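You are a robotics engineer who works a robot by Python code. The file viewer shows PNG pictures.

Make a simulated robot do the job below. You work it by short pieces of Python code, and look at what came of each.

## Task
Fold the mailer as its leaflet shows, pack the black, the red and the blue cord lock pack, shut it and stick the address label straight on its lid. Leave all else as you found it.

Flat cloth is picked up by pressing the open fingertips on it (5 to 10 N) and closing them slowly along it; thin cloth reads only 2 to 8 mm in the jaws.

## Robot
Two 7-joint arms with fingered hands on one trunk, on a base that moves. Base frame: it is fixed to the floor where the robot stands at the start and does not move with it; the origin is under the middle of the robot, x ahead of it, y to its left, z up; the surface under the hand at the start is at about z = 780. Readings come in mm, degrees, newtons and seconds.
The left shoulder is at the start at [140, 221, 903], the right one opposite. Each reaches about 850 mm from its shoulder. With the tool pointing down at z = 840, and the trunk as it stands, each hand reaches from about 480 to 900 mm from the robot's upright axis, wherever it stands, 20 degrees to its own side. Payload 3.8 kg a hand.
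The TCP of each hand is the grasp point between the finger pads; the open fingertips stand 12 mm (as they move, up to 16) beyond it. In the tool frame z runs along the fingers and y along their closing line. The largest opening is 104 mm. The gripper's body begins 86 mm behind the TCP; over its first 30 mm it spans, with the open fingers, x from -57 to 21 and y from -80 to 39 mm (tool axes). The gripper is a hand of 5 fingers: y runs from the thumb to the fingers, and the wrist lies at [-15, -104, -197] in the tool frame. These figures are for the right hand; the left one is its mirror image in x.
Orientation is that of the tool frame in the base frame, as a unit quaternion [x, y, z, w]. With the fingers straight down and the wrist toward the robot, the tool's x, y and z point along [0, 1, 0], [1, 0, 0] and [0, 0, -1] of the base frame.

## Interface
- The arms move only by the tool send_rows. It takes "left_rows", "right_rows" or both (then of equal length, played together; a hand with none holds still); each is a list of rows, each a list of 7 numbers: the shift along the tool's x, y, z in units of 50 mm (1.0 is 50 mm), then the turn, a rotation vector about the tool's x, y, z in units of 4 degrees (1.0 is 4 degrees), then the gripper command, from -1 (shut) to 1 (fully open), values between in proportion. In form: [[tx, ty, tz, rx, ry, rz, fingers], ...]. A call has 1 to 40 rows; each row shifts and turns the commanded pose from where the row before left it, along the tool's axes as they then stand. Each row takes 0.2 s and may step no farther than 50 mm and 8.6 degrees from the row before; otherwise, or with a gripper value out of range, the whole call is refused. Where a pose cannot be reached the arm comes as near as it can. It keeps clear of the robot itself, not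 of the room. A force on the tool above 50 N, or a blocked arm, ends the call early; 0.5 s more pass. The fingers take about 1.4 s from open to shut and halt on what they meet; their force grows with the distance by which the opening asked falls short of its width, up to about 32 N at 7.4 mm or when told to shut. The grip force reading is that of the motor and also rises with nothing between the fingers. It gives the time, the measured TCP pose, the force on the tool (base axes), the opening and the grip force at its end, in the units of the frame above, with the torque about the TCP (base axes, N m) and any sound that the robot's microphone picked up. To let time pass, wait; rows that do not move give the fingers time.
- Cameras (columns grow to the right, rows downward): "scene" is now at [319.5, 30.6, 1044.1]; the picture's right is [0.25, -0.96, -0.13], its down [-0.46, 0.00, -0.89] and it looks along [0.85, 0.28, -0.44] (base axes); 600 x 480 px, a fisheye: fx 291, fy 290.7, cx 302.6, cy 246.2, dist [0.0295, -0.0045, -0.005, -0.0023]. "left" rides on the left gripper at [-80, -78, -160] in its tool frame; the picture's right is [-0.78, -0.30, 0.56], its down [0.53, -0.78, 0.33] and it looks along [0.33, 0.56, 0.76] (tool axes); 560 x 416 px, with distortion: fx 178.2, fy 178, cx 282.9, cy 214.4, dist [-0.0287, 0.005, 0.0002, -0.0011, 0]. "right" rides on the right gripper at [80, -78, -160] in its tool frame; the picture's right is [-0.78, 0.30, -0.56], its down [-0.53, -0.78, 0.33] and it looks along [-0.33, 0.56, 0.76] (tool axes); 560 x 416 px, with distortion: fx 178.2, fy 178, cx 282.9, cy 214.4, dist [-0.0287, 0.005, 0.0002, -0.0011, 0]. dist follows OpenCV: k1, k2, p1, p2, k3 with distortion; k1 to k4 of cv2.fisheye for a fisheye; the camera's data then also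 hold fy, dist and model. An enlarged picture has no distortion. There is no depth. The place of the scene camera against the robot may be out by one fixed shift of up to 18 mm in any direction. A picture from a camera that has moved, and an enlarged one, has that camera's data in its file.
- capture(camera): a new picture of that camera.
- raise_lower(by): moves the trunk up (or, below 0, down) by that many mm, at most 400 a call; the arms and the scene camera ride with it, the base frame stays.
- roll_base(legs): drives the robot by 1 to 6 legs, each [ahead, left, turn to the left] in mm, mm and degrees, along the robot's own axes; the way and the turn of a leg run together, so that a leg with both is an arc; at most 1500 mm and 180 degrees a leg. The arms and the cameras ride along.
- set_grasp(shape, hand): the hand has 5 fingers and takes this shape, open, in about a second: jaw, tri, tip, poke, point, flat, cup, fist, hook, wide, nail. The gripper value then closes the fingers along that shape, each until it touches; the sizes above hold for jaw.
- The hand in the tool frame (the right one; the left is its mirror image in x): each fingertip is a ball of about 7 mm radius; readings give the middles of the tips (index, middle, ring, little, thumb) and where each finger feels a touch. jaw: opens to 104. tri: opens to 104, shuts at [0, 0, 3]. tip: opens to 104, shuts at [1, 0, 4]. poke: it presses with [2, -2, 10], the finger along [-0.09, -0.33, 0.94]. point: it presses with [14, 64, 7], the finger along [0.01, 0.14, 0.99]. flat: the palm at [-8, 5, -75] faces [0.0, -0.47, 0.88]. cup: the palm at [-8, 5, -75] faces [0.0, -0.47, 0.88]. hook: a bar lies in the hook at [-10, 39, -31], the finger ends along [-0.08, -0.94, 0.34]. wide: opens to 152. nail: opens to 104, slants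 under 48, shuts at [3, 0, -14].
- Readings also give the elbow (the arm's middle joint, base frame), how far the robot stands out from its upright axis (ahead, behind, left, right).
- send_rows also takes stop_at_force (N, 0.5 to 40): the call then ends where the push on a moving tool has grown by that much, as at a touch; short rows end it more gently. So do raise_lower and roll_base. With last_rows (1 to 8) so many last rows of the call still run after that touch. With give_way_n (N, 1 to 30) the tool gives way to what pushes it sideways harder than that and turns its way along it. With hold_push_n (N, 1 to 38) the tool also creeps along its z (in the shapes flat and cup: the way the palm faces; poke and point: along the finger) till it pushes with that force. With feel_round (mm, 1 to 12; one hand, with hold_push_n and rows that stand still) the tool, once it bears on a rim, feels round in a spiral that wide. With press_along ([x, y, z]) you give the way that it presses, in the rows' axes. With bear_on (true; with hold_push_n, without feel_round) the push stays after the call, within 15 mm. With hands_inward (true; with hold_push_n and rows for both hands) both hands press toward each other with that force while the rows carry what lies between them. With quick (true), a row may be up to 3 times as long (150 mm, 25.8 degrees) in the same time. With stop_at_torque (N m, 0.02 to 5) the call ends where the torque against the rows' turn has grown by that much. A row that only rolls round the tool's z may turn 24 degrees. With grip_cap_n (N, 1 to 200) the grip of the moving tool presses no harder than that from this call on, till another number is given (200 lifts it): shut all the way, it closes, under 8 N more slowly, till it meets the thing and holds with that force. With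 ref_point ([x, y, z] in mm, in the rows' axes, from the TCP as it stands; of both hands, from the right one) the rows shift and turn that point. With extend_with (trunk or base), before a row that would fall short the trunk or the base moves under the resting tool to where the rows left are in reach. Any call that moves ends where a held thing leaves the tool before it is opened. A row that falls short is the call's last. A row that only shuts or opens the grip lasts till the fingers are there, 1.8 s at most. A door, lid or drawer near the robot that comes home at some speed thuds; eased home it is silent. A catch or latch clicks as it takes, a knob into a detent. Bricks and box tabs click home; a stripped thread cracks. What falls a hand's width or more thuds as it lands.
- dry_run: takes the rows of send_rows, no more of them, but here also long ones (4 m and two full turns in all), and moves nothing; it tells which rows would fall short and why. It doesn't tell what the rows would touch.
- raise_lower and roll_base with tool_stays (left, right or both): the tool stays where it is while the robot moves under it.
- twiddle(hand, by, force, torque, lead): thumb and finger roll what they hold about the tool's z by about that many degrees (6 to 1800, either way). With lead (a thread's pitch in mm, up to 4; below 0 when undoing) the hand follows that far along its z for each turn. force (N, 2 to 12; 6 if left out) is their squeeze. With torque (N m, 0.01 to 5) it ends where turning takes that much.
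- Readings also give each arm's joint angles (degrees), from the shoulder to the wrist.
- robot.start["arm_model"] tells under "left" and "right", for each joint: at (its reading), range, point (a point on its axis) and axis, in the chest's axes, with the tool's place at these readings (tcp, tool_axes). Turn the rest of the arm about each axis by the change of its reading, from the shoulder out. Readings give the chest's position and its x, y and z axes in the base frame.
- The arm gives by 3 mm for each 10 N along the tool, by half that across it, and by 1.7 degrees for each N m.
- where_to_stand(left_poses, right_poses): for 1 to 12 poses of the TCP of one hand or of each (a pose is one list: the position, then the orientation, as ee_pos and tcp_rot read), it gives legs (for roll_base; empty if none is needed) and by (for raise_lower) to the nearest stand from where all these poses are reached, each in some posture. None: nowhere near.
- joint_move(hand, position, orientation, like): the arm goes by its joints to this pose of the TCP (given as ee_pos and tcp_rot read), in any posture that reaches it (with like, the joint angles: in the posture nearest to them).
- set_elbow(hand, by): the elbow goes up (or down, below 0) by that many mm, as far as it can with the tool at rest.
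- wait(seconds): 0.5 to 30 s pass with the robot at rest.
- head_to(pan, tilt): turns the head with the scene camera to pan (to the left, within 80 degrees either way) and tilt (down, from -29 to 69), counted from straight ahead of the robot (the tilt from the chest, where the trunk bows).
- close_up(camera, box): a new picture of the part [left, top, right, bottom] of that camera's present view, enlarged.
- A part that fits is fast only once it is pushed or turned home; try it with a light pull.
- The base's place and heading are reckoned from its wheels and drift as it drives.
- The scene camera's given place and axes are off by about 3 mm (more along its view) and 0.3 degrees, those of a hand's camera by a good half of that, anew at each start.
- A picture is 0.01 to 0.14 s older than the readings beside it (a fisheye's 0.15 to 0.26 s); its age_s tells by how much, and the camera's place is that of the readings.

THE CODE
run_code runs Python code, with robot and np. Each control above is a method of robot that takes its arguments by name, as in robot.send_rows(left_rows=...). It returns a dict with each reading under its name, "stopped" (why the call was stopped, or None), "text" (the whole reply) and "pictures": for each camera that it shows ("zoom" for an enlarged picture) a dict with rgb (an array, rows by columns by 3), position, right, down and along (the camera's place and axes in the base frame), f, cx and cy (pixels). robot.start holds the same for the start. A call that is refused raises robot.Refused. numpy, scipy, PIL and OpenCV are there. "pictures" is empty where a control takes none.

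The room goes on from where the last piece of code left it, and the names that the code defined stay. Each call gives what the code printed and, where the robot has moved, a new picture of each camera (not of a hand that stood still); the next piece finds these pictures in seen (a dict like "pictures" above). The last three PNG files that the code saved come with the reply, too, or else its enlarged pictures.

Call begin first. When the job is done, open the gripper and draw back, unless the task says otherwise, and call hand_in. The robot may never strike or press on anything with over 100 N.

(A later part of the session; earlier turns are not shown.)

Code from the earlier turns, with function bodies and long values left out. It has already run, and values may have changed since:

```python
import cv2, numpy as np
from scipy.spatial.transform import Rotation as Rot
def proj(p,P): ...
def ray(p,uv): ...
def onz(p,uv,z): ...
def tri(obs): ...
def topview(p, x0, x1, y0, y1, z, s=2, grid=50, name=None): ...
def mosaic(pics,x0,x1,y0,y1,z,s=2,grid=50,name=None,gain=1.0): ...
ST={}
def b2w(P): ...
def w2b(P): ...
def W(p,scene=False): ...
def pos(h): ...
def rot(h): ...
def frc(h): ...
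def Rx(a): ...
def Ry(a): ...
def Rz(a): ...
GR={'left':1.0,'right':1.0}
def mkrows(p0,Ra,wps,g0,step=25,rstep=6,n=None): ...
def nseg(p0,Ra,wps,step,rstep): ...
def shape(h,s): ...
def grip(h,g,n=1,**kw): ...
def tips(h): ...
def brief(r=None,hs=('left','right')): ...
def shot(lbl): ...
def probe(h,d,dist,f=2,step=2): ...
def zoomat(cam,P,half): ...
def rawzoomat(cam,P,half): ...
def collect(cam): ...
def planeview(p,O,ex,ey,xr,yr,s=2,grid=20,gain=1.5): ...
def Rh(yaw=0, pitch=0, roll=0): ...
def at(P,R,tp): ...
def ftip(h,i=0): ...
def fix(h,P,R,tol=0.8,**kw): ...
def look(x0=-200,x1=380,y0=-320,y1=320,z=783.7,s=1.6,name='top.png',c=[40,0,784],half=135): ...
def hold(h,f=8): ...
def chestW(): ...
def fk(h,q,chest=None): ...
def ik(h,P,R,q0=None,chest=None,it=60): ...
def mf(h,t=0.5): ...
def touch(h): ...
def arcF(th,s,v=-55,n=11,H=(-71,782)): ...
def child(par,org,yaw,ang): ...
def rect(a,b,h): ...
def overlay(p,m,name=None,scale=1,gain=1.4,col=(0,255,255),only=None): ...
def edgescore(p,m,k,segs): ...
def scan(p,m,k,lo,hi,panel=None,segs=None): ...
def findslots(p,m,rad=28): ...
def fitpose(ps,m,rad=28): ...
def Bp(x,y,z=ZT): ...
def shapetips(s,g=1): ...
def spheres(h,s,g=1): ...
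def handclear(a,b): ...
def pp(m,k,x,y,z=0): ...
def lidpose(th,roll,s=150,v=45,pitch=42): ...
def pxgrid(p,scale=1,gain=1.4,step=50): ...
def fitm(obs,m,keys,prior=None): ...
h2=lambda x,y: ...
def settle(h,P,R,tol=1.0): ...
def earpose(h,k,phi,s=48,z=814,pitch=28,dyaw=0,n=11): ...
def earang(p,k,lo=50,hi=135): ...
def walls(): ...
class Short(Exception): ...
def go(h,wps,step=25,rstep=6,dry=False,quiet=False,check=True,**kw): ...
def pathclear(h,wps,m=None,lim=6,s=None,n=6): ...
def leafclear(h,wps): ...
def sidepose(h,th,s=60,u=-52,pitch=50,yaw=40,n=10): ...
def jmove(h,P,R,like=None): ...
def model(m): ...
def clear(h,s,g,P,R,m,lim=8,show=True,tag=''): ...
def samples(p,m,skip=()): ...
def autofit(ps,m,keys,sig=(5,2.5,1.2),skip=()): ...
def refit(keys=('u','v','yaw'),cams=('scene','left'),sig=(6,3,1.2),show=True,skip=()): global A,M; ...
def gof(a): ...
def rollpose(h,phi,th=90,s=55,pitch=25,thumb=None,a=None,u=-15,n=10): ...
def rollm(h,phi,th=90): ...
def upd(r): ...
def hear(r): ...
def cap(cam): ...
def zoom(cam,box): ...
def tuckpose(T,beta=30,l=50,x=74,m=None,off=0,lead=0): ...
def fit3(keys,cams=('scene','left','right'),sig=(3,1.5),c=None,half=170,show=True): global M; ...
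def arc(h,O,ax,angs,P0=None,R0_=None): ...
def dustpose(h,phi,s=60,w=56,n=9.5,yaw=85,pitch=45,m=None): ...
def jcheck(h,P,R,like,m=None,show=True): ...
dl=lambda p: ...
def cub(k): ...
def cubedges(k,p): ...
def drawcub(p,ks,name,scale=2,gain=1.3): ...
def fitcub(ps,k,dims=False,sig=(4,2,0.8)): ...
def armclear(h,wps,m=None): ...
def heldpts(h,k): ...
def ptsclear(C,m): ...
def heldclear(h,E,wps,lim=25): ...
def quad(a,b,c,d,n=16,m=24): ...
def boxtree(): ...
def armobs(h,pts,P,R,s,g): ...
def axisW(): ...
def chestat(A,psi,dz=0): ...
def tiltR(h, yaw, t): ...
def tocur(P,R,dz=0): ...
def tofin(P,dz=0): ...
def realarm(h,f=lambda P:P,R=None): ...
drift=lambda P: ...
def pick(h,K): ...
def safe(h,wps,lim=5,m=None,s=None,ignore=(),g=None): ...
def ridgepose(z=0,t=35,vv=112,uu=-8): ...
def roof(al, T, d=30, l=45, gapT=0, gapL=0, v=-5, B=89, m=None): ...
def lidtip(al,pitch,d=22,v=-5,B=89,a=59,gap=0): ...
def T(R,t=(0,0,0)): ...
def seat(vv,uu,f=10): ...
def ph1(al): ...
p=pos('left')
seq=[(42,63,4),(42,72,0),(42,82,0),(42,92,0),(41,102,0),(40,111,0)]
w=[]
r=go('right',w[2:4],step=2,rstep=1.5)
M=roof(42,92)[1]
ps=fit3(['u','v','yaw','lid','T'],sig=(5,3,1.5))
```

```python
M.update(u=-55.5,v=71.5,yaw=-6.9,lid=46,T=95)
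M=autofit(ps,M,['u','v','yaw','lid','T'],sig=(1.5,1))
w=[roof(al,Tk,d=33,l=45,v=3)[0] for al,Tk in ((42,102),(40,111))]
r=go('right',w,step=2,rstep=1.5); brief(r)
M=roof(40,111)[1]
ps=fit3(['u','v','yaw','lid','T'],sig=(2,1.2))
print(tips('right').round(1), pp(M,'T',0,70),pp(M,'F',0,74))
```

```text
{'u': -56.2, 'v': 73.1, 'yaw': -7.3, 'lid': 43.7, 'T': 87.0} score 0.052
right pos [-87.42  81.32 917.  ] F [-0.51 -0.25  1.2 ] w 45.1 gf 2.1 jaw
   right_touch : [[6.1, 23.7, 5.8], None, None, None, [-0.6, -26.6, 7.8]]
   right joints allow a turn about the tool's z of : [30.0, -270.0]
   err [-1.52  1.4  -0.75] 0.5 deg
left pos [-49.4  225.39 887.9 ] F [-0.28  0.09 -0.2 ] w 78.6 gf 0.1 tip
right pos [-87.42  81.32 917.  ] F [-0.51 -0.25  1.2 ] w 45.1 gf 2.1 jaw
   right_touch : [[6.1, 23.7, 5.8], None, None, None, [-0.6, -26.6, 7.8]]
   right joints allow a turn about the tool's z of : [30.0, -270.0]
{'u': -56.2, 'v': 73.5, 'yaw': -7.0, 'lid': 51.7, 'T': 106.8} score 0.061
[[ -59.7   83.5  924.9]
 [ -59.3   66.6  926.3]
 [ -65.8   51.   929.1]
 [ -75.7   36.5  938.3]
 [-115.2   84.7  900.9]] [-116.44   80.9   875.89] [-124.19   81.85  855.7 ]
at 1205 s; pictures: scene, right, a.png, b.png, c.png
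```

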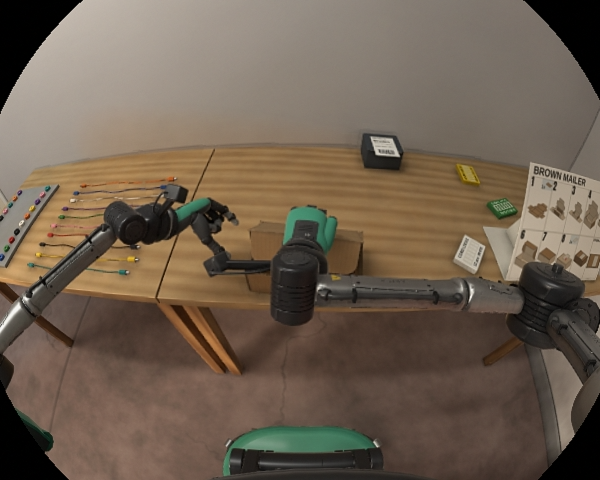

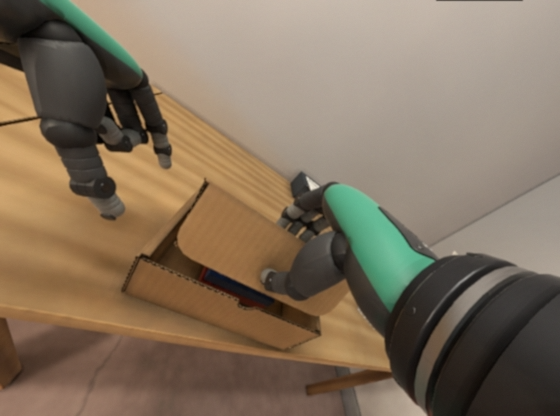

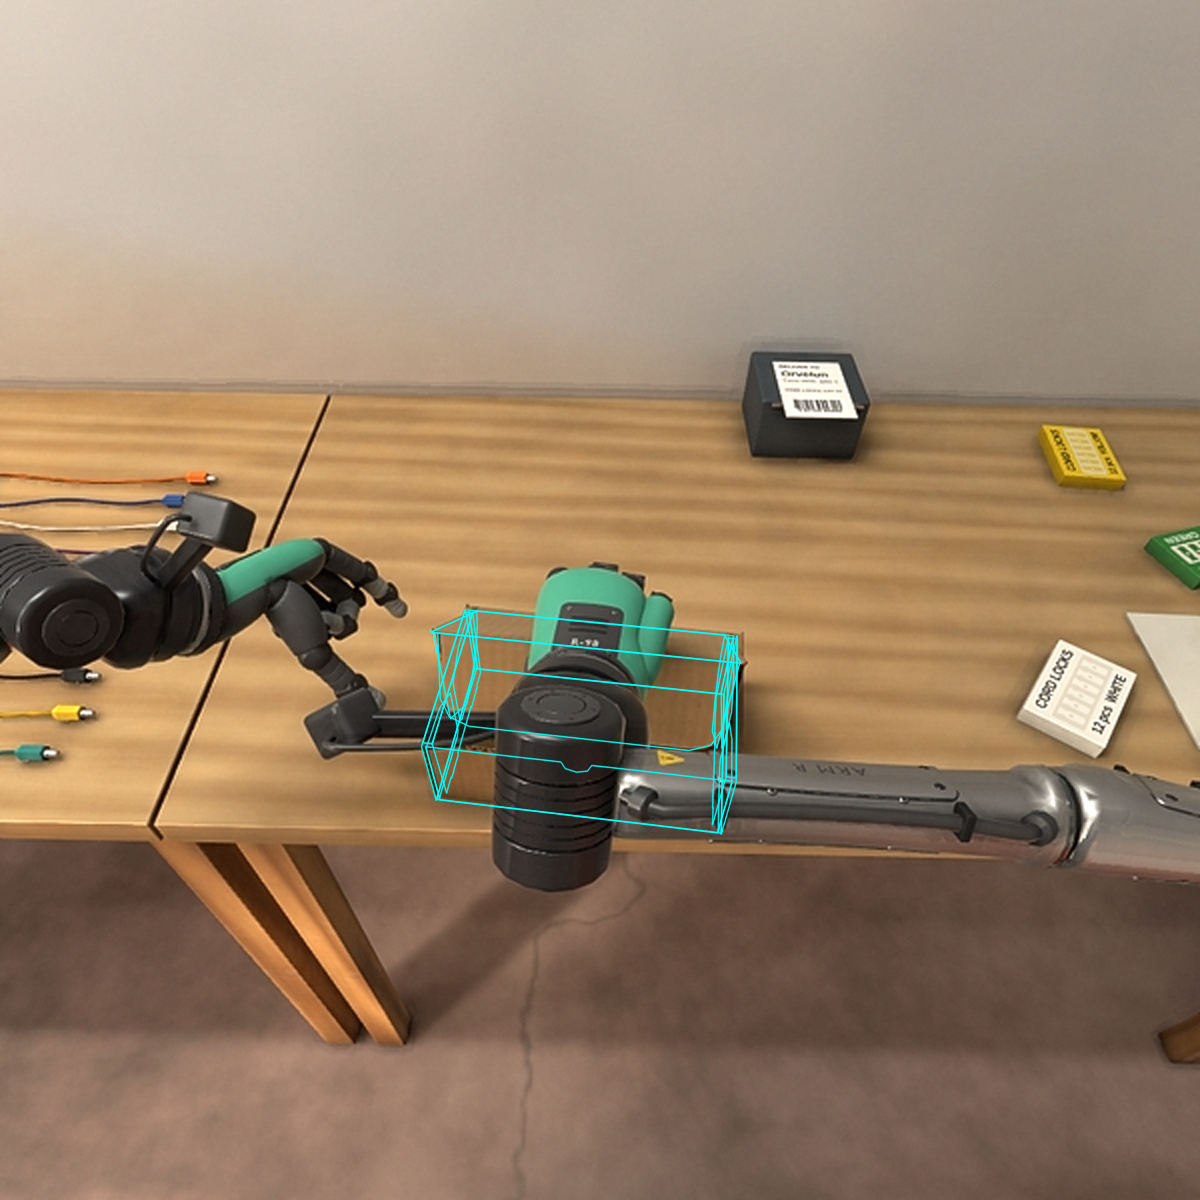

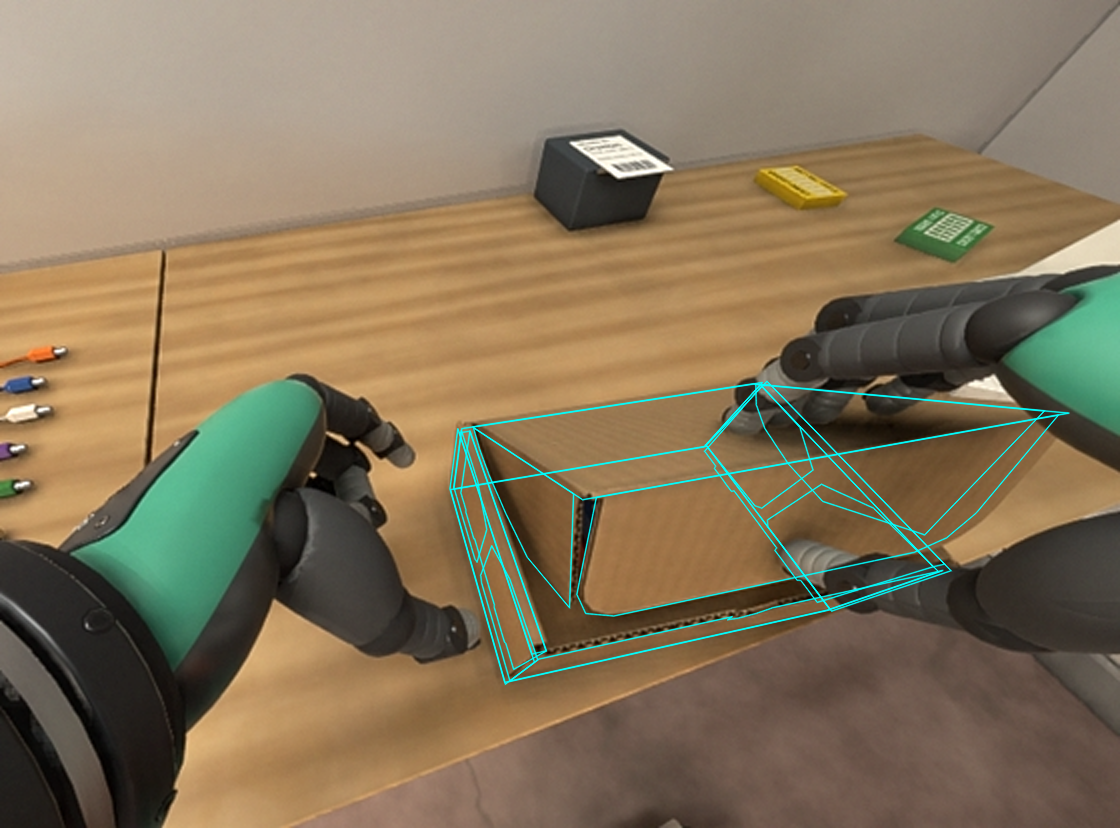

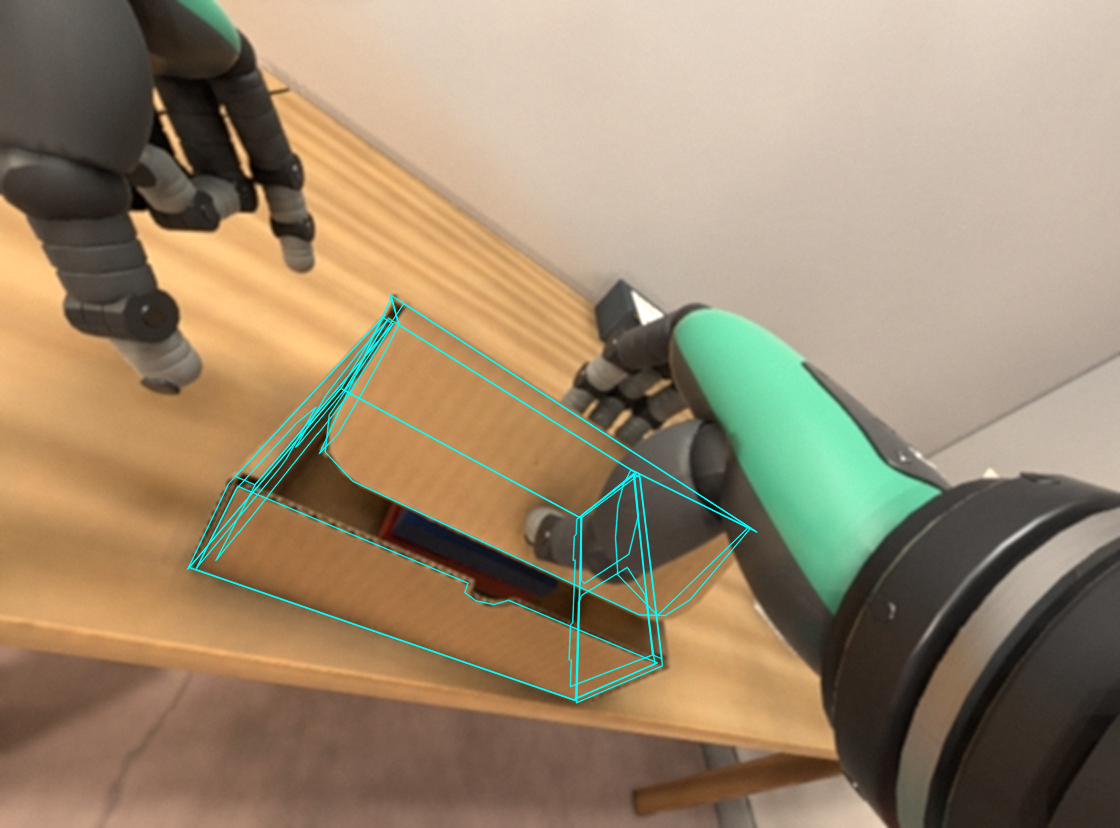

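```python
w=[roof(al,Tk,d=33,l=44,v=3)[0] for al,Tk in ((38,114),(34,114),(30,114))]
for al in (34,30,24):
    (P,R,g),m,a,pi=roof(al,114,d=33,l=44,v=3); clear('right','jaw',g,P,R,m,lim=14); print(pi,handclear((ST['left_shape'],GR['left'],pos('left'),rot('left')),('jaw',g,P,R)))
r=go('right',w,step=2,rstep=1.2,stop_at_force=6); brief(r)
M=roof(29.5,110)[1]
ps=fit3(['u','v','yaw','lid','T'],sig=(2,1.2))
print(tips('right').round(1), pp(M,'T',0,70),pp(M,'F',0,74))
```

```text
lid:midT- -1 T:thT- -0
32.32299236777728 (100, 'cam', 'cam')
 lid:midT- -1 T:thT- -0
36.32299236777734 (117, 'cam', 'cam')
 F:thT+ 7 lid:midT- -1 T:thT- -0
42.322992367777296 (125, 'thT', 'thB')
right pos [-95.45  80.31 899.2 ] F [-1.8  0.6  1.1] w 40.9 gf 0.7 jaw
   right_touch : [[5.7, 22.1, 7.0], [-10.8, 22.3, 7.2], None, None, [-0.4, -26.5, 7.5]]
   right joints allow a turn about the tool's z of : [70.0, -110.0]
   err [-1.46 -0.85 -0.3 ] 0.3 deg
left pos [-49.65 225.26 888.1 ] F [-0.44 -0.38  0.5 ] w 78.6 gf 0.1 tip
right pos [-95.45  80.31 899.2 ] F [-1.8  0.6  1.1] w 40.9 gf 0.7 jaw
   right_touch : [[5.7, 22.1, 7.0], [-10.8, 22.3, 7.2], None, None, [-0.4, -26.5, 7.5]]
   right joints allow a turn about the tool's z of : [70.0, -110.0]
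{'u': -52.6, 'v': 72.3, 'yaw': -6.6, 'lid': 62.7, 'T': 113.0} score 0.046
[[ -69.9   83.2  912.5]
 [ -71.6   66.7  912.6]
 [ -77.6   51.5  913.9]
 [ -88.7   37.3  923. ]
 [-118.7   82.4  877.8]] [-106.9    78.58  849.52] [-120.65   80.17  855.7 ]
at 1208 s; pictures: scene, right, a.png, b.png, c.png
```

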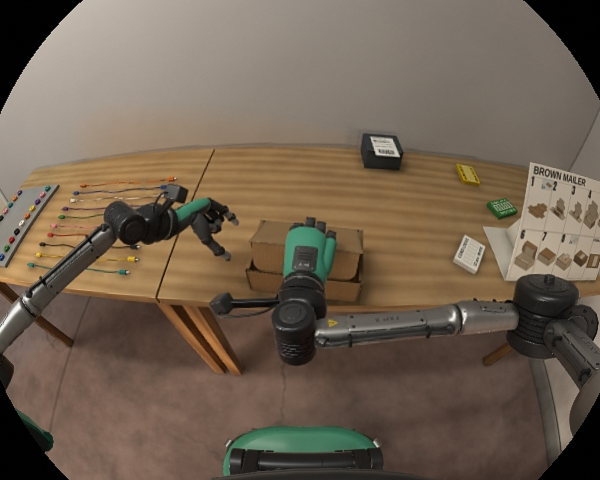

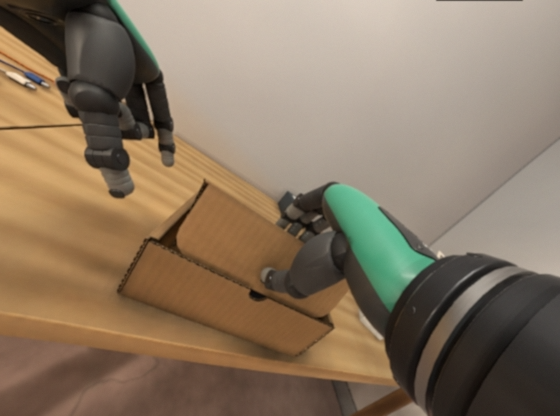

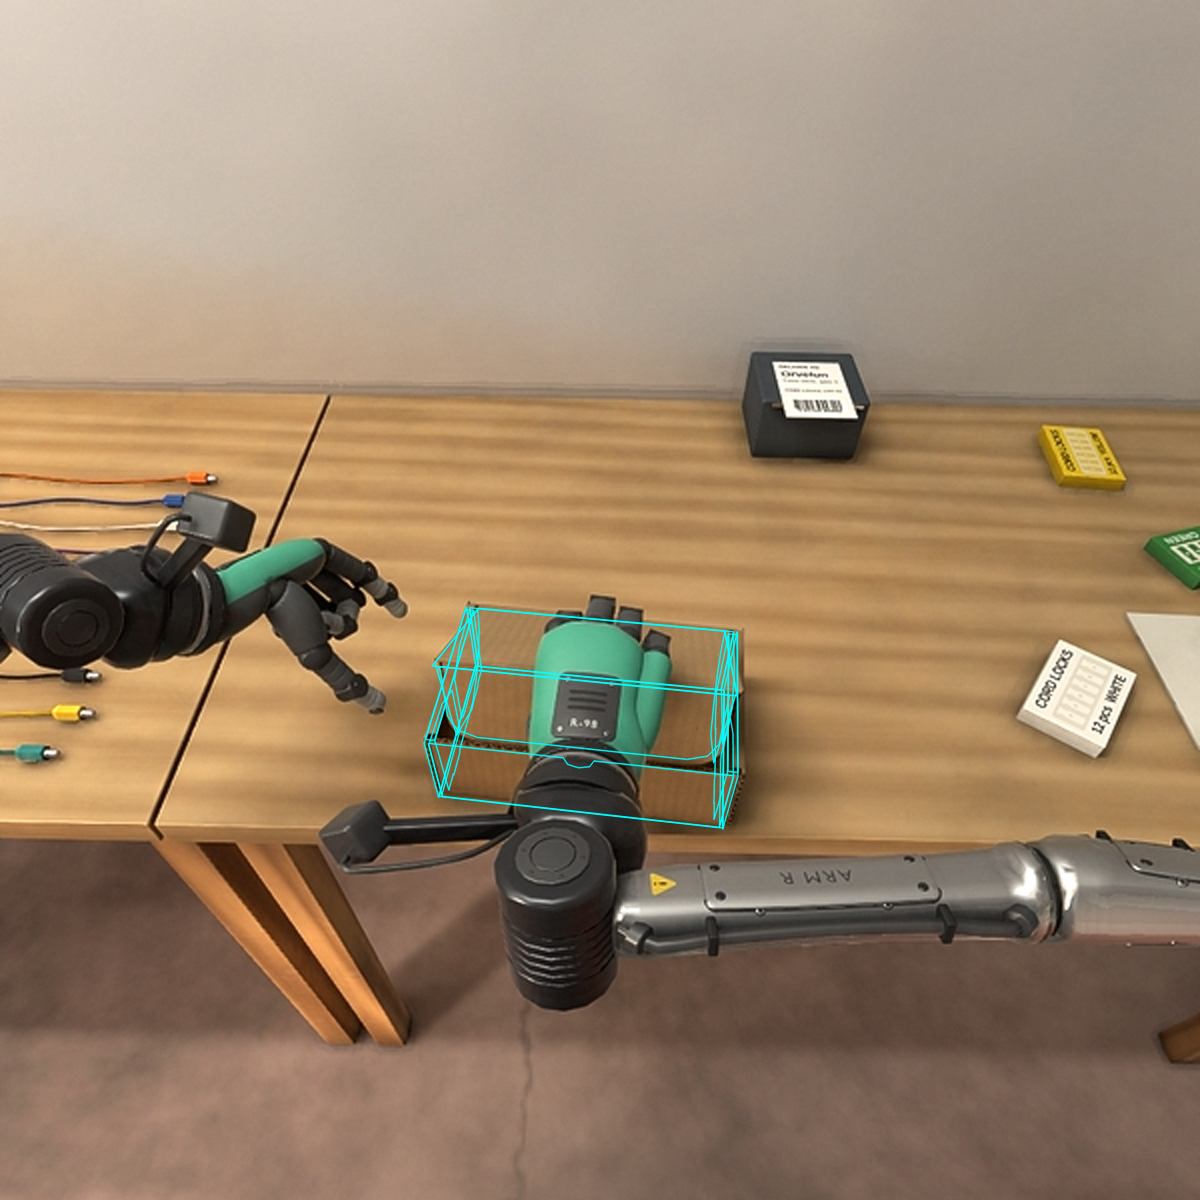

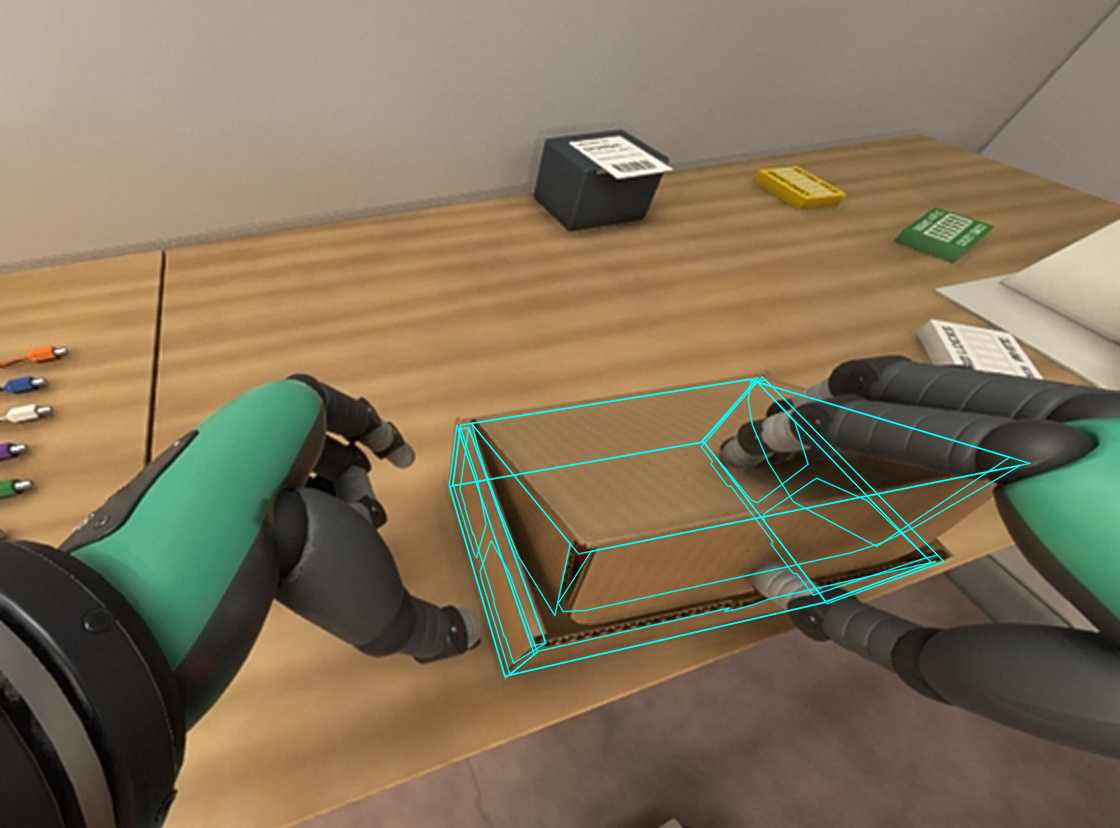

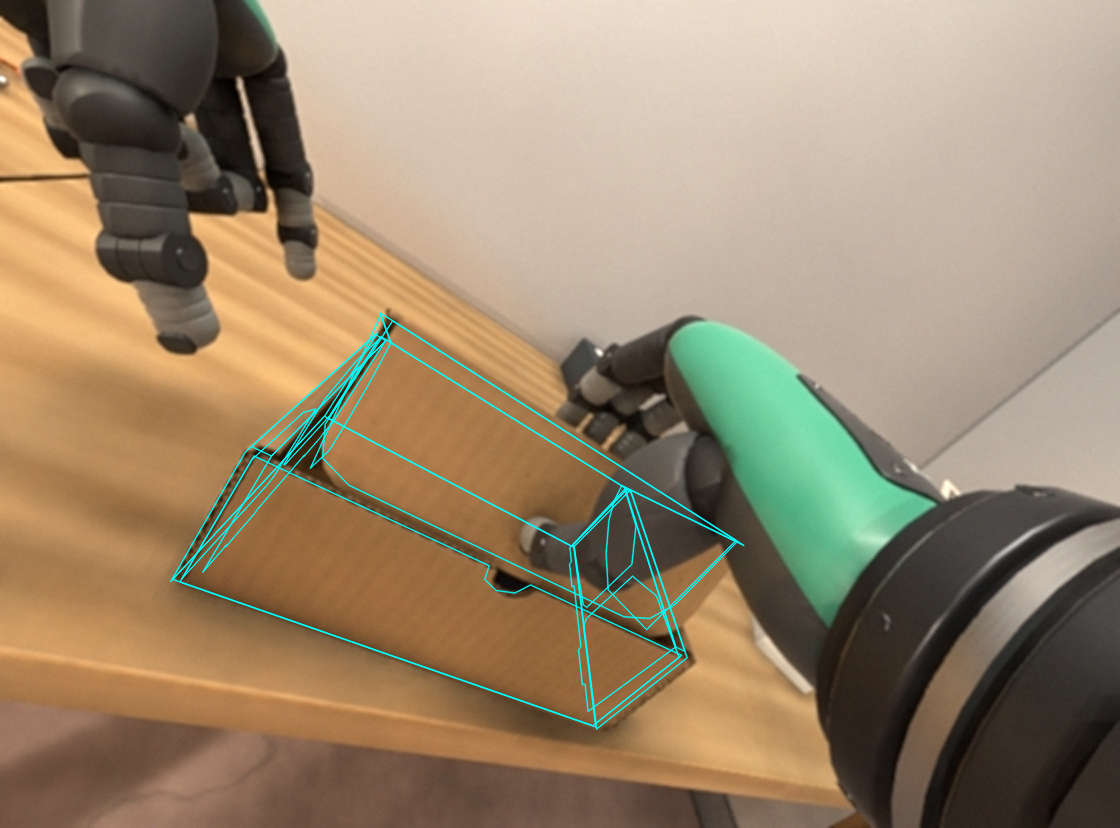

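```python
M.update(u=-54.5,v=71,yaw=-6.7)
P0,Rr0=pos('right'),rot('right')
O=pp(M,'lid',0,0); ax=Rz(M['yaw'])@[0,1,0]
def about(P,R,O,ax,deg):
    Q=Rot.from_rotvec(np.radians(deg)*np.array(ax)).as_matrix(); return O+Q@(P-O),Q@R
w=[about(P0,Rr0,O,ax,-a) for a in (2,4,6)]
print([x[0].round(1) for x in w])
r=go('right',w,step=2,rstep=1.2,stop_at_force=5); brief(r)
M['lid']+=5; M['T']=110
ps=fit3(['lid','T'],sig=(2,1.2),half=120)
print(tips('right').round(1), pp(M,'T',0,70),pp(M,'F',0,74))
```

```text
[array([-96.9,  80.5, 895.3]), array([-98.2,  80.6, 891.3]), array([-99.4,  80.8, 887.3])]
right pos [-99.87  80.94 887.9 ] F [-0.89 -0.13  2.  ] w 40.9 gf 0.9 jaw
   right_touch : [[5.7, 23.1, 6.7], [-10.5, 21.9, 6.7], None, None, [0.3, -26.1, 7.8]]
   right joints allow a turn about the tool's z of : [80.0, -120.0]
   err [-0.52  0.17  0.6 ] 0.2 deg
left pos [-49.75 225.61 886.8 ] F [-0.79  0.16  0.4 ] w 78.6 gf 0.0 tip
right pos [-99.87  80.94 887.9 ] F [-0.89 -0.13  2.  ] w 40.9 gf 0.9 jaw
   right_touch : [[5.7, 23.1, 6.7], [-10.5, 21.9, 6.7], None, None, [0.3, -26.1, 7.8]]
   right joints allow a turn about the tool's z of : [80.0, -120.0]
{'lid': 66.4, 'T': 110.8} score 0.004
[[ -75.9   84.   903.7]
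 [ -77.6   67.5  903.9]
 [ -83.5   51.4  906.4]
 [ -95.8   38.2  912.8]
 [-120.8   82.8  864.2]] [-110.8    77.61  841.62] [-122.53   78.99  855.7 ]
at 1210 s; pictures: scene, right, a.png, b.png, c.png
```

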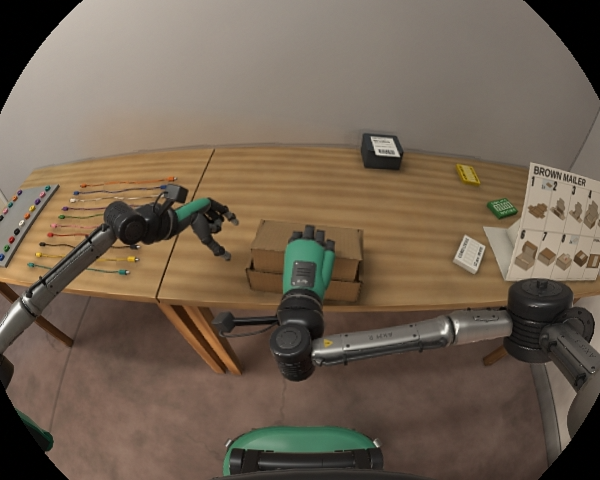

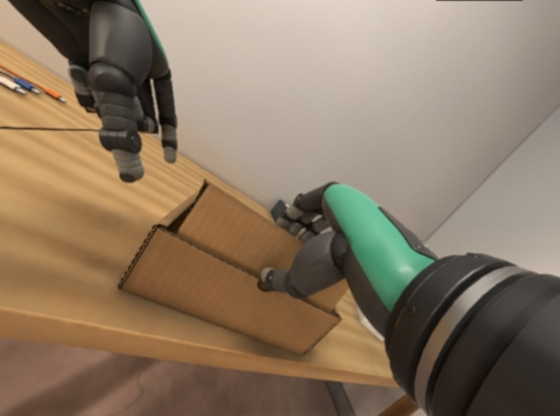

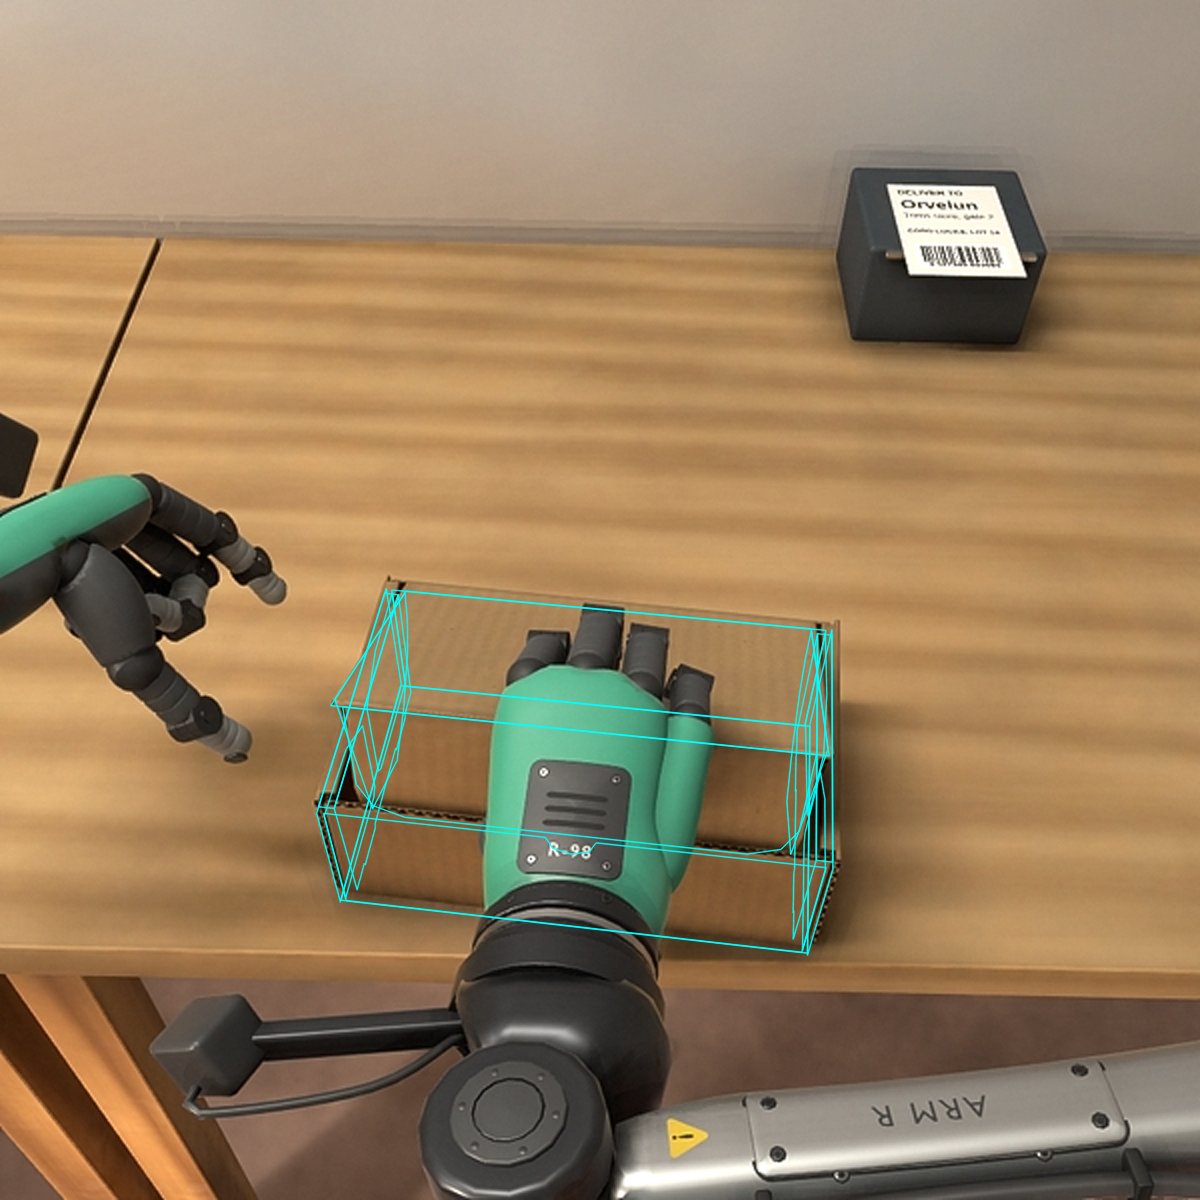

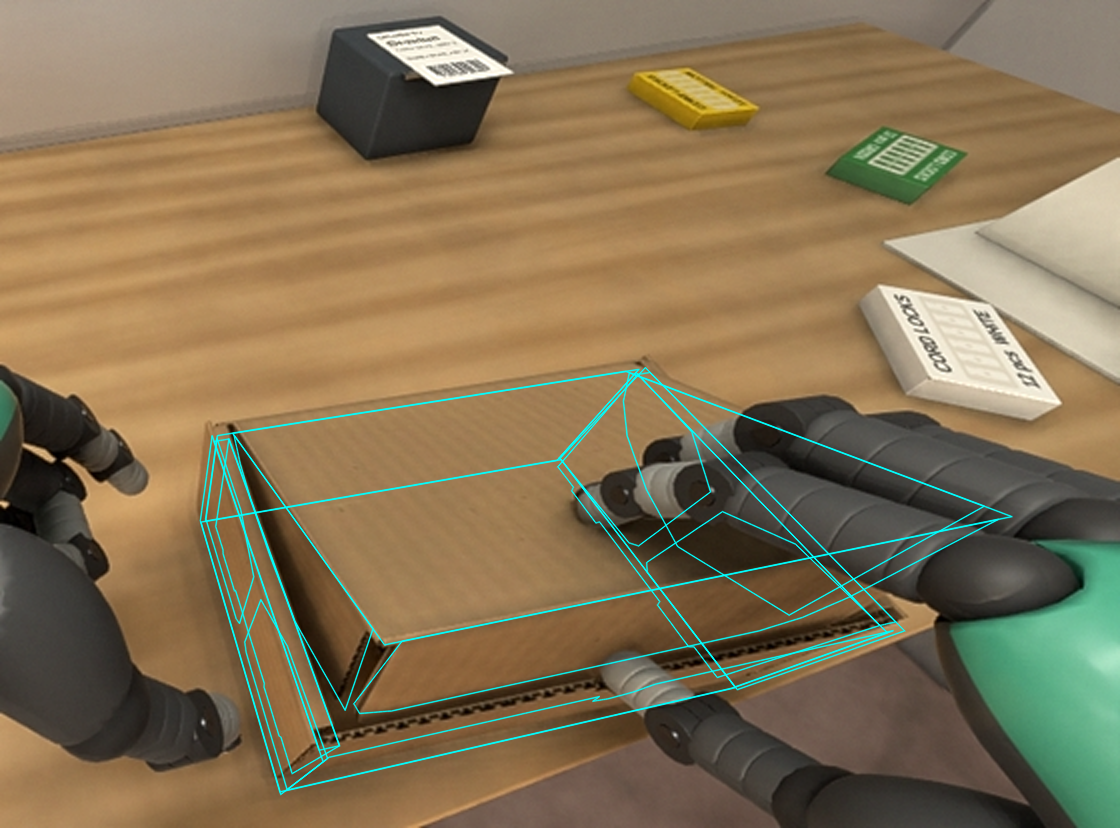

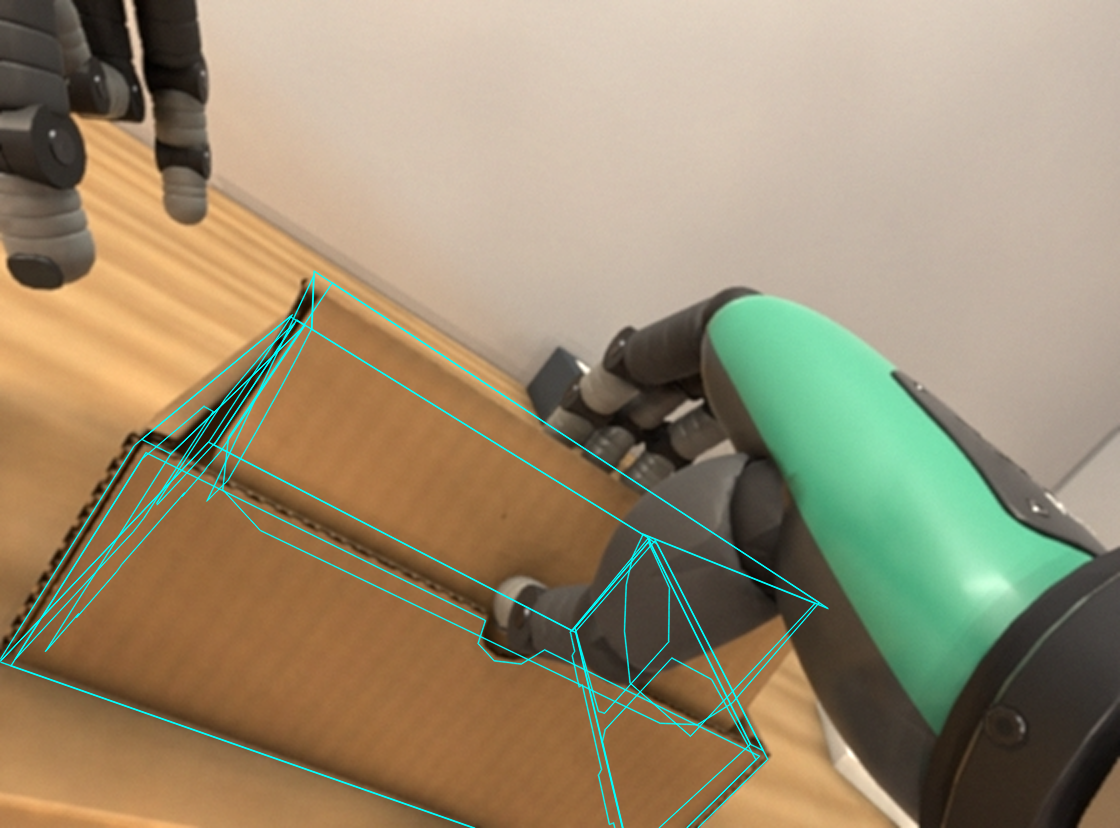

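```python
P0,Rr0=pos('right'),rot('right'); Ft=tips('right')[0].copy()
print('pitch',np.degrees(np.arcsin(Rr0[2,1])))
w=[]
for a in (6,12,18,24,32):
    P,R=about(P0,Rr0,Ft,ax,a); P=P+np.array([-0.5,0,-2])*min(1,a/12); w.append((P,R))
    print(a,P.round(1),'pitch',round(np.degrees(np.arcsin(R[2,1]))),handclear((ST['left_shape'],GR['left'],pos('left'),rot('left')),('jaw',GR['right'],P,R)))
    clear('right','jaw',GR['right'],P,R,{**M,'T':103,'lid':68},lim=10)
r=go('right',w,step=3,rstep=2,stop_at_force=6); brief(r)
M['T']=103; M['lid']=68
ps=fit3(['u','v','yaw','lid','T'],sig=(2,1.2),half=130)
print(tips('right').round(1), pp(M,'T',0,70),pp(M,'F',0,74))
```

```text
pitch 42.48934543431172
6 [-101.6   81.1  889.4] pitch 36 (128, 'cam', 'cam')
 F:thT- 8 lid:midT- -2 T:thT- -0
12 [-103.1   81.3  891.1] pitch 30 (112, 'cam', 'cam')
 lid:midT- -3 T:thT- 4
18 [-104.1   81.4  893.9] pitch 24 (96, 'cam', 'cam')
 lid:midT- -3 T:thT- 7
24 [-104.7   81.5  896.8] pitch 18 (81, 'cam', 'cam')
 lid:midT- -3
32 [-105.2   81.5  900.8] pitch 10 (63, 'cam', 'cam')
 lid:midT- -3
STOPPED: stopped in row 6 (right hand): the held thing left the tool; the commanded pose is now the measured one
right pos [-100.86   81.47  888.7 ] F [ 0.16 -0.47  0.7 ] w 44.1 gf 0.0 jaw
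   right joints allow a turn about the tool's z of : [70.0, -110.0]
   stopped in row 6 (right hand) : the held thing left the tool; the commanded pose is now the measured one
   err [  4.3   -0.02 -12.06] 24.8 deg
STOPPED: stopped in row 6 (right hand): the held thing left the tool; the commanded pose is now the measured one
left pos [-49.49 225.42 886.7 ] F [ 0.19  0.57 -0.3 ] w 78.6 gf 0.1 tip
right pos [-100.86   81.47  888.7 ] F [ 0.16 -0.47  0.7 ] w 44.1 gf 0.0 jaw
   right joints allow a turn about the tool's z of : [70.0, -110.0]
   stopped in row 6 (right hand) : the held thing left the tool; the commanded pose is now the measured one
{'u': -50.8, 'v': 73.1, 'yaw': -6.9, 'lid': 70.9, 'T': 101.6} score 0.057
[[ -75.1   84.5  903.7]
 [ -76.7   67.   902.2]
 [ -81.    51.6  905.3]
 [ -89.1   37.7  917.2]
 [-122.7   83.9  869.8]] [-116.71   81.08  832.51] [-118.8    81.33  855.7 ]
at 1212 s; pictures: scene, right, a.png, b.png, c.png
```

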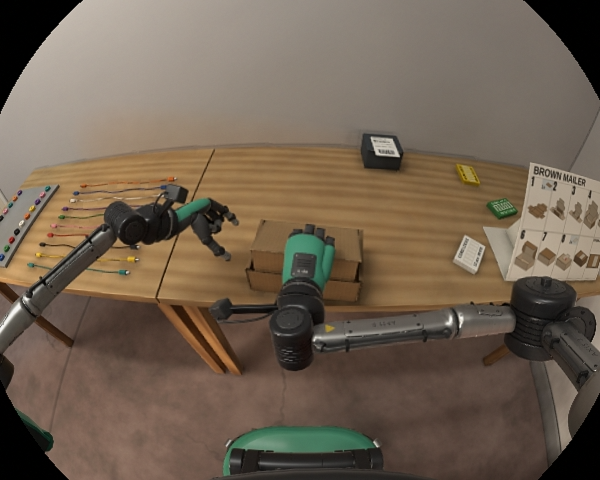

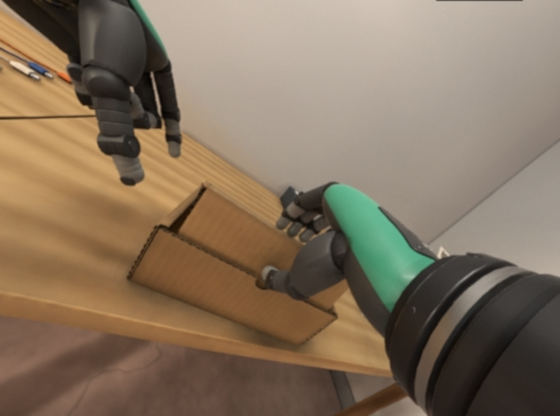

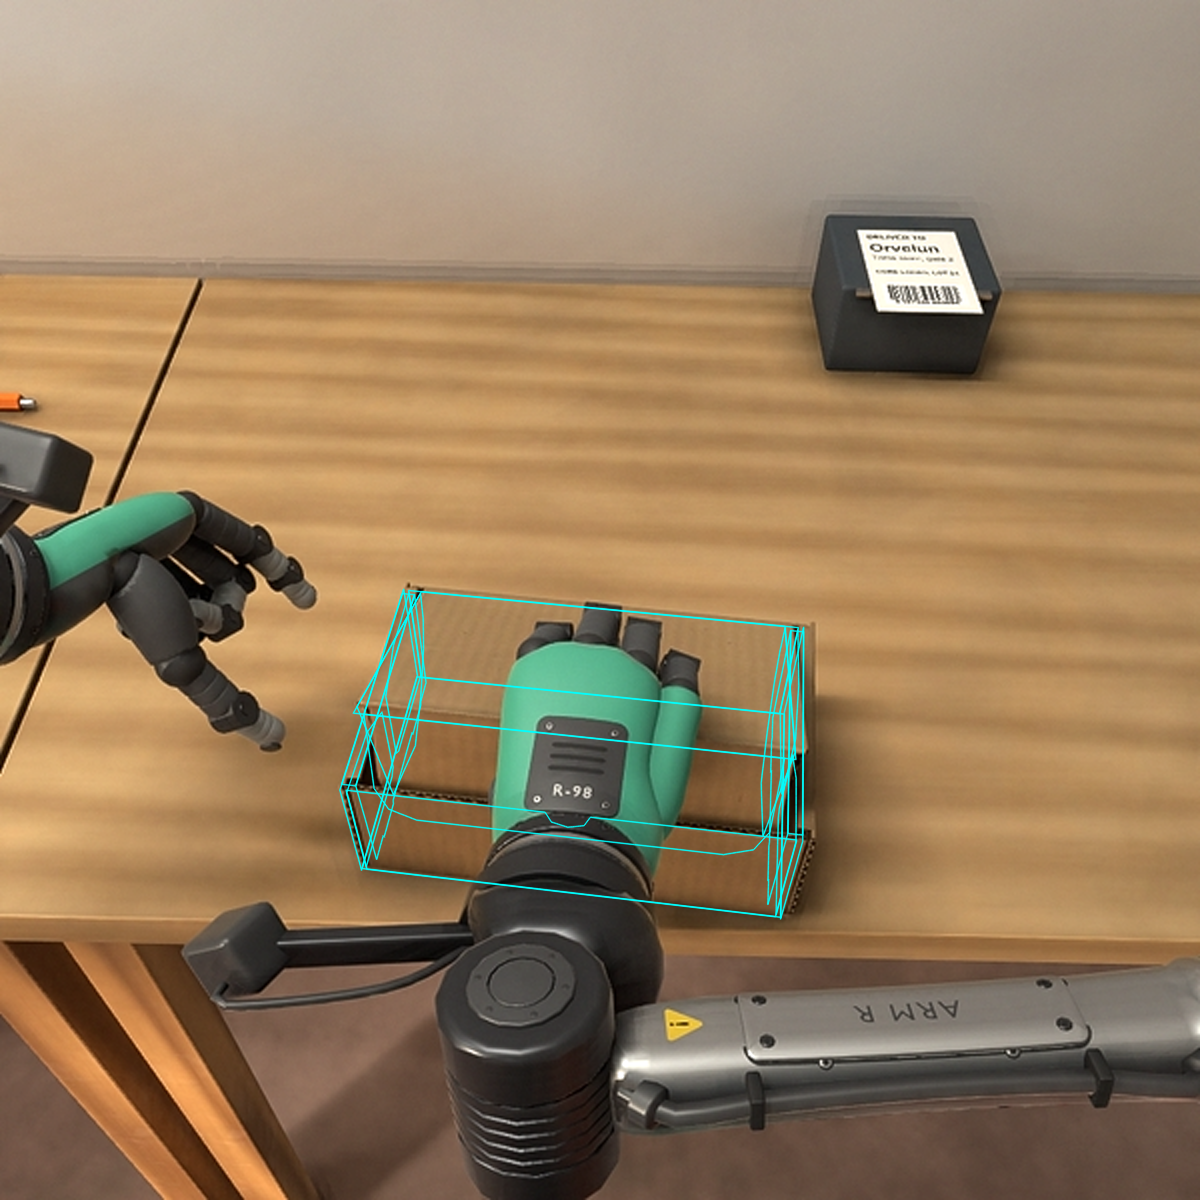

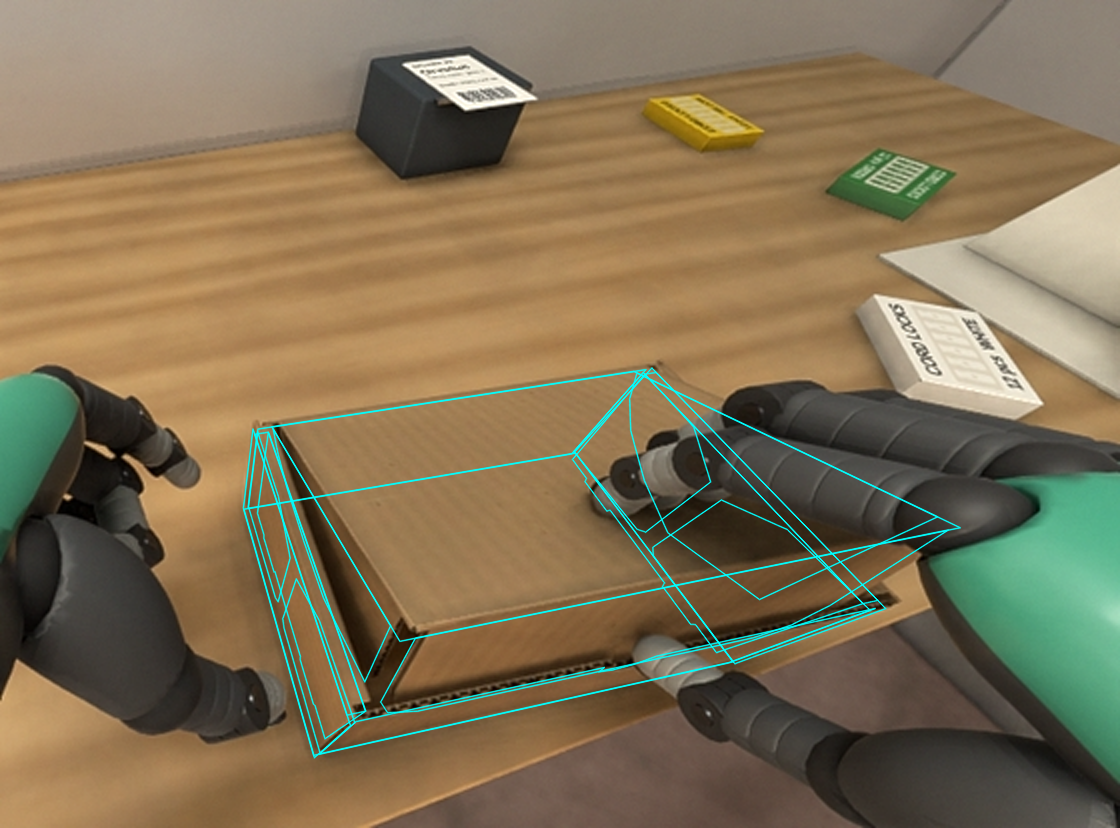

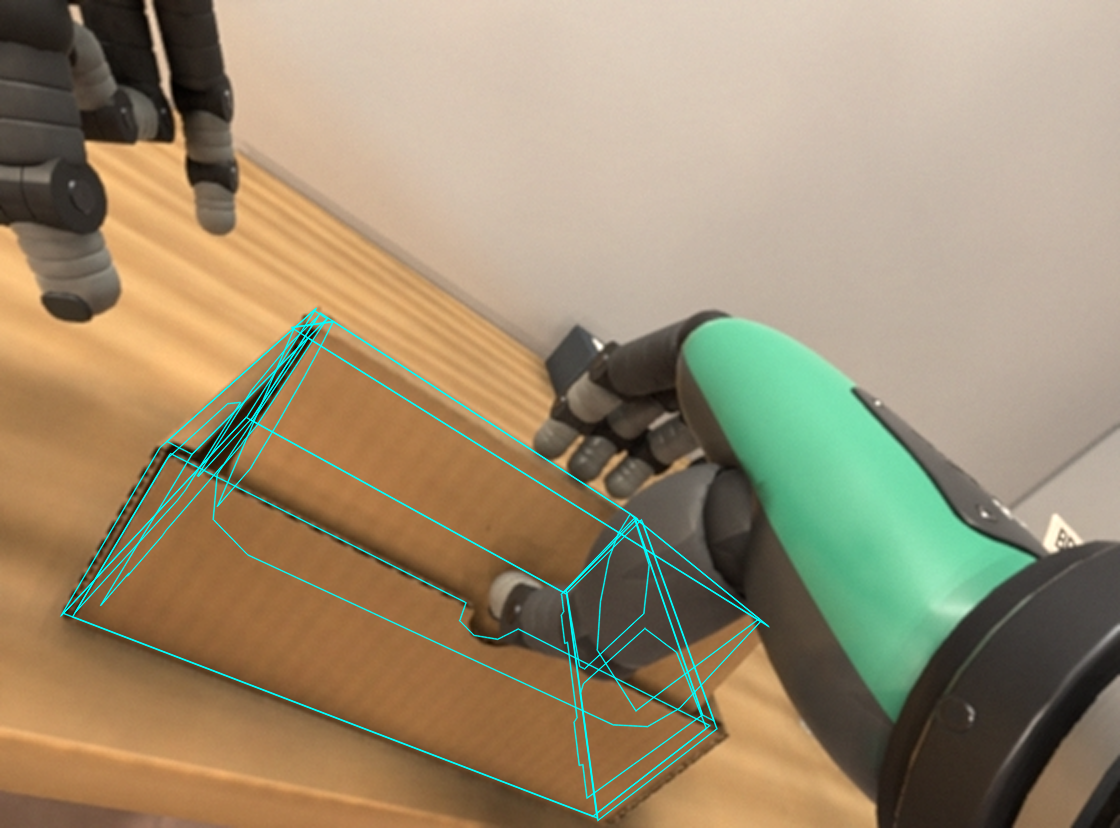

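```python
M.update(u=-51,v=71.5,yaw=-6.8,lid=69.5)
a=30
w0=[lidtip(21.5,25,d=32,v=6,a=a,gap=4)[0],lidtip(21.5,8,d=24,v=8,a=a,gap=4)[0]]
for P,R,g in w0: print(P.round(1),g,handclear((ST['left_shape'],GR['left'],pos('left'),rot('left')),('jaw',g,P,R))); clear('right','jaw',g,P,R,M,lim=10)
r=go('right',w0,step=4,rstep=3)
w=[lidtip(al,8,d=24,v=8,a=a)[0] for al in (21,16,11,6)]
for P,R,g in w: print(P.round(1),g,handclear((ST['left_shape'],GR['left'],pos('left'),rot('left')),('jaw',g,P,R)))
r=go('right',w,step=3,rstep=3,stop_at_force=10); brief(r)
M['lid']=85; M['T']=92
ps=fit3(['u','v','yaw','lid'],sig=(2,1.2),half=130)
print(tips('right').round(1))
```

```text
[-99.1  83.3 895.2] -0.11538461538461542 (92, 'cam', 'cam')
 lid:midT- 3 T:thT- 7
[-107.8   86.3  906.9] -0.11538461538461542 (56, 'cam', 'cam')
 lid:midT- 3
right pos [-108.16   86.43  908.  ] F [-0.1   0.66 -0.1 ] w 46.2 gf 0.0 jaw
   right joints allow a turn about the tool's z of : [80.0, -240.0]
   err [-0.35  0.1   1.08] 0.4 deg
[-109.7   86.6  902.3] -0.11538461538461542 (58, 'cam', 'cam')
[-113.4   87.   893.5] -0.11538461538461542 (62, 'cam', 'cam')
[-116.3   87.3  884.3] -0.11538461538461542 (66, 'cam', 'cam')
[-118.5   87.6  874.9] -0.11538461538461542 (70, 'cam', 'cam')
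right pos [-117.18   87.54  875.3 ] F [-0.41  0.66  1.1 ] w 44.8 gf 0.1 jaw
   right_touch : [None, [-6.3, 27.1, 12.7], None, None, None]
   right joints allow a turn about the tool's z of : [30.0, -250.0]
   err [ 1.3  -0.07  0.37] 0.3 deg
left pos [-49.49 225.42 886.7 ] F [ 0.16  0.79 -0.8 ] w 78.6 gf 0.0 tip
right pos [-117.18   87.54  875.3 ] F [-0.41  0.66  1.1 ] w 44.8 gf 0.1 jaw
   right_touch : [None, [-6.3, 27.1, 12.7], None, None, None]
   right joints allow a turn about the tool's z of : [30.0, -250.0]
{'u': -50.8, 'v': 72.5, 'yaw': -7.0, 'lid': 83.7} score 0.058
[[ -86.3   90.1  876.1]
 [ -89.9   73.5  874.8]
 [ -91.1   57.3  880.1]
 [ -91.5   41.8  891.9]
 [-145.6   90.7  868. ]]
at 1217 s; pictures: scene, right, a.png, b.png, c.png
```

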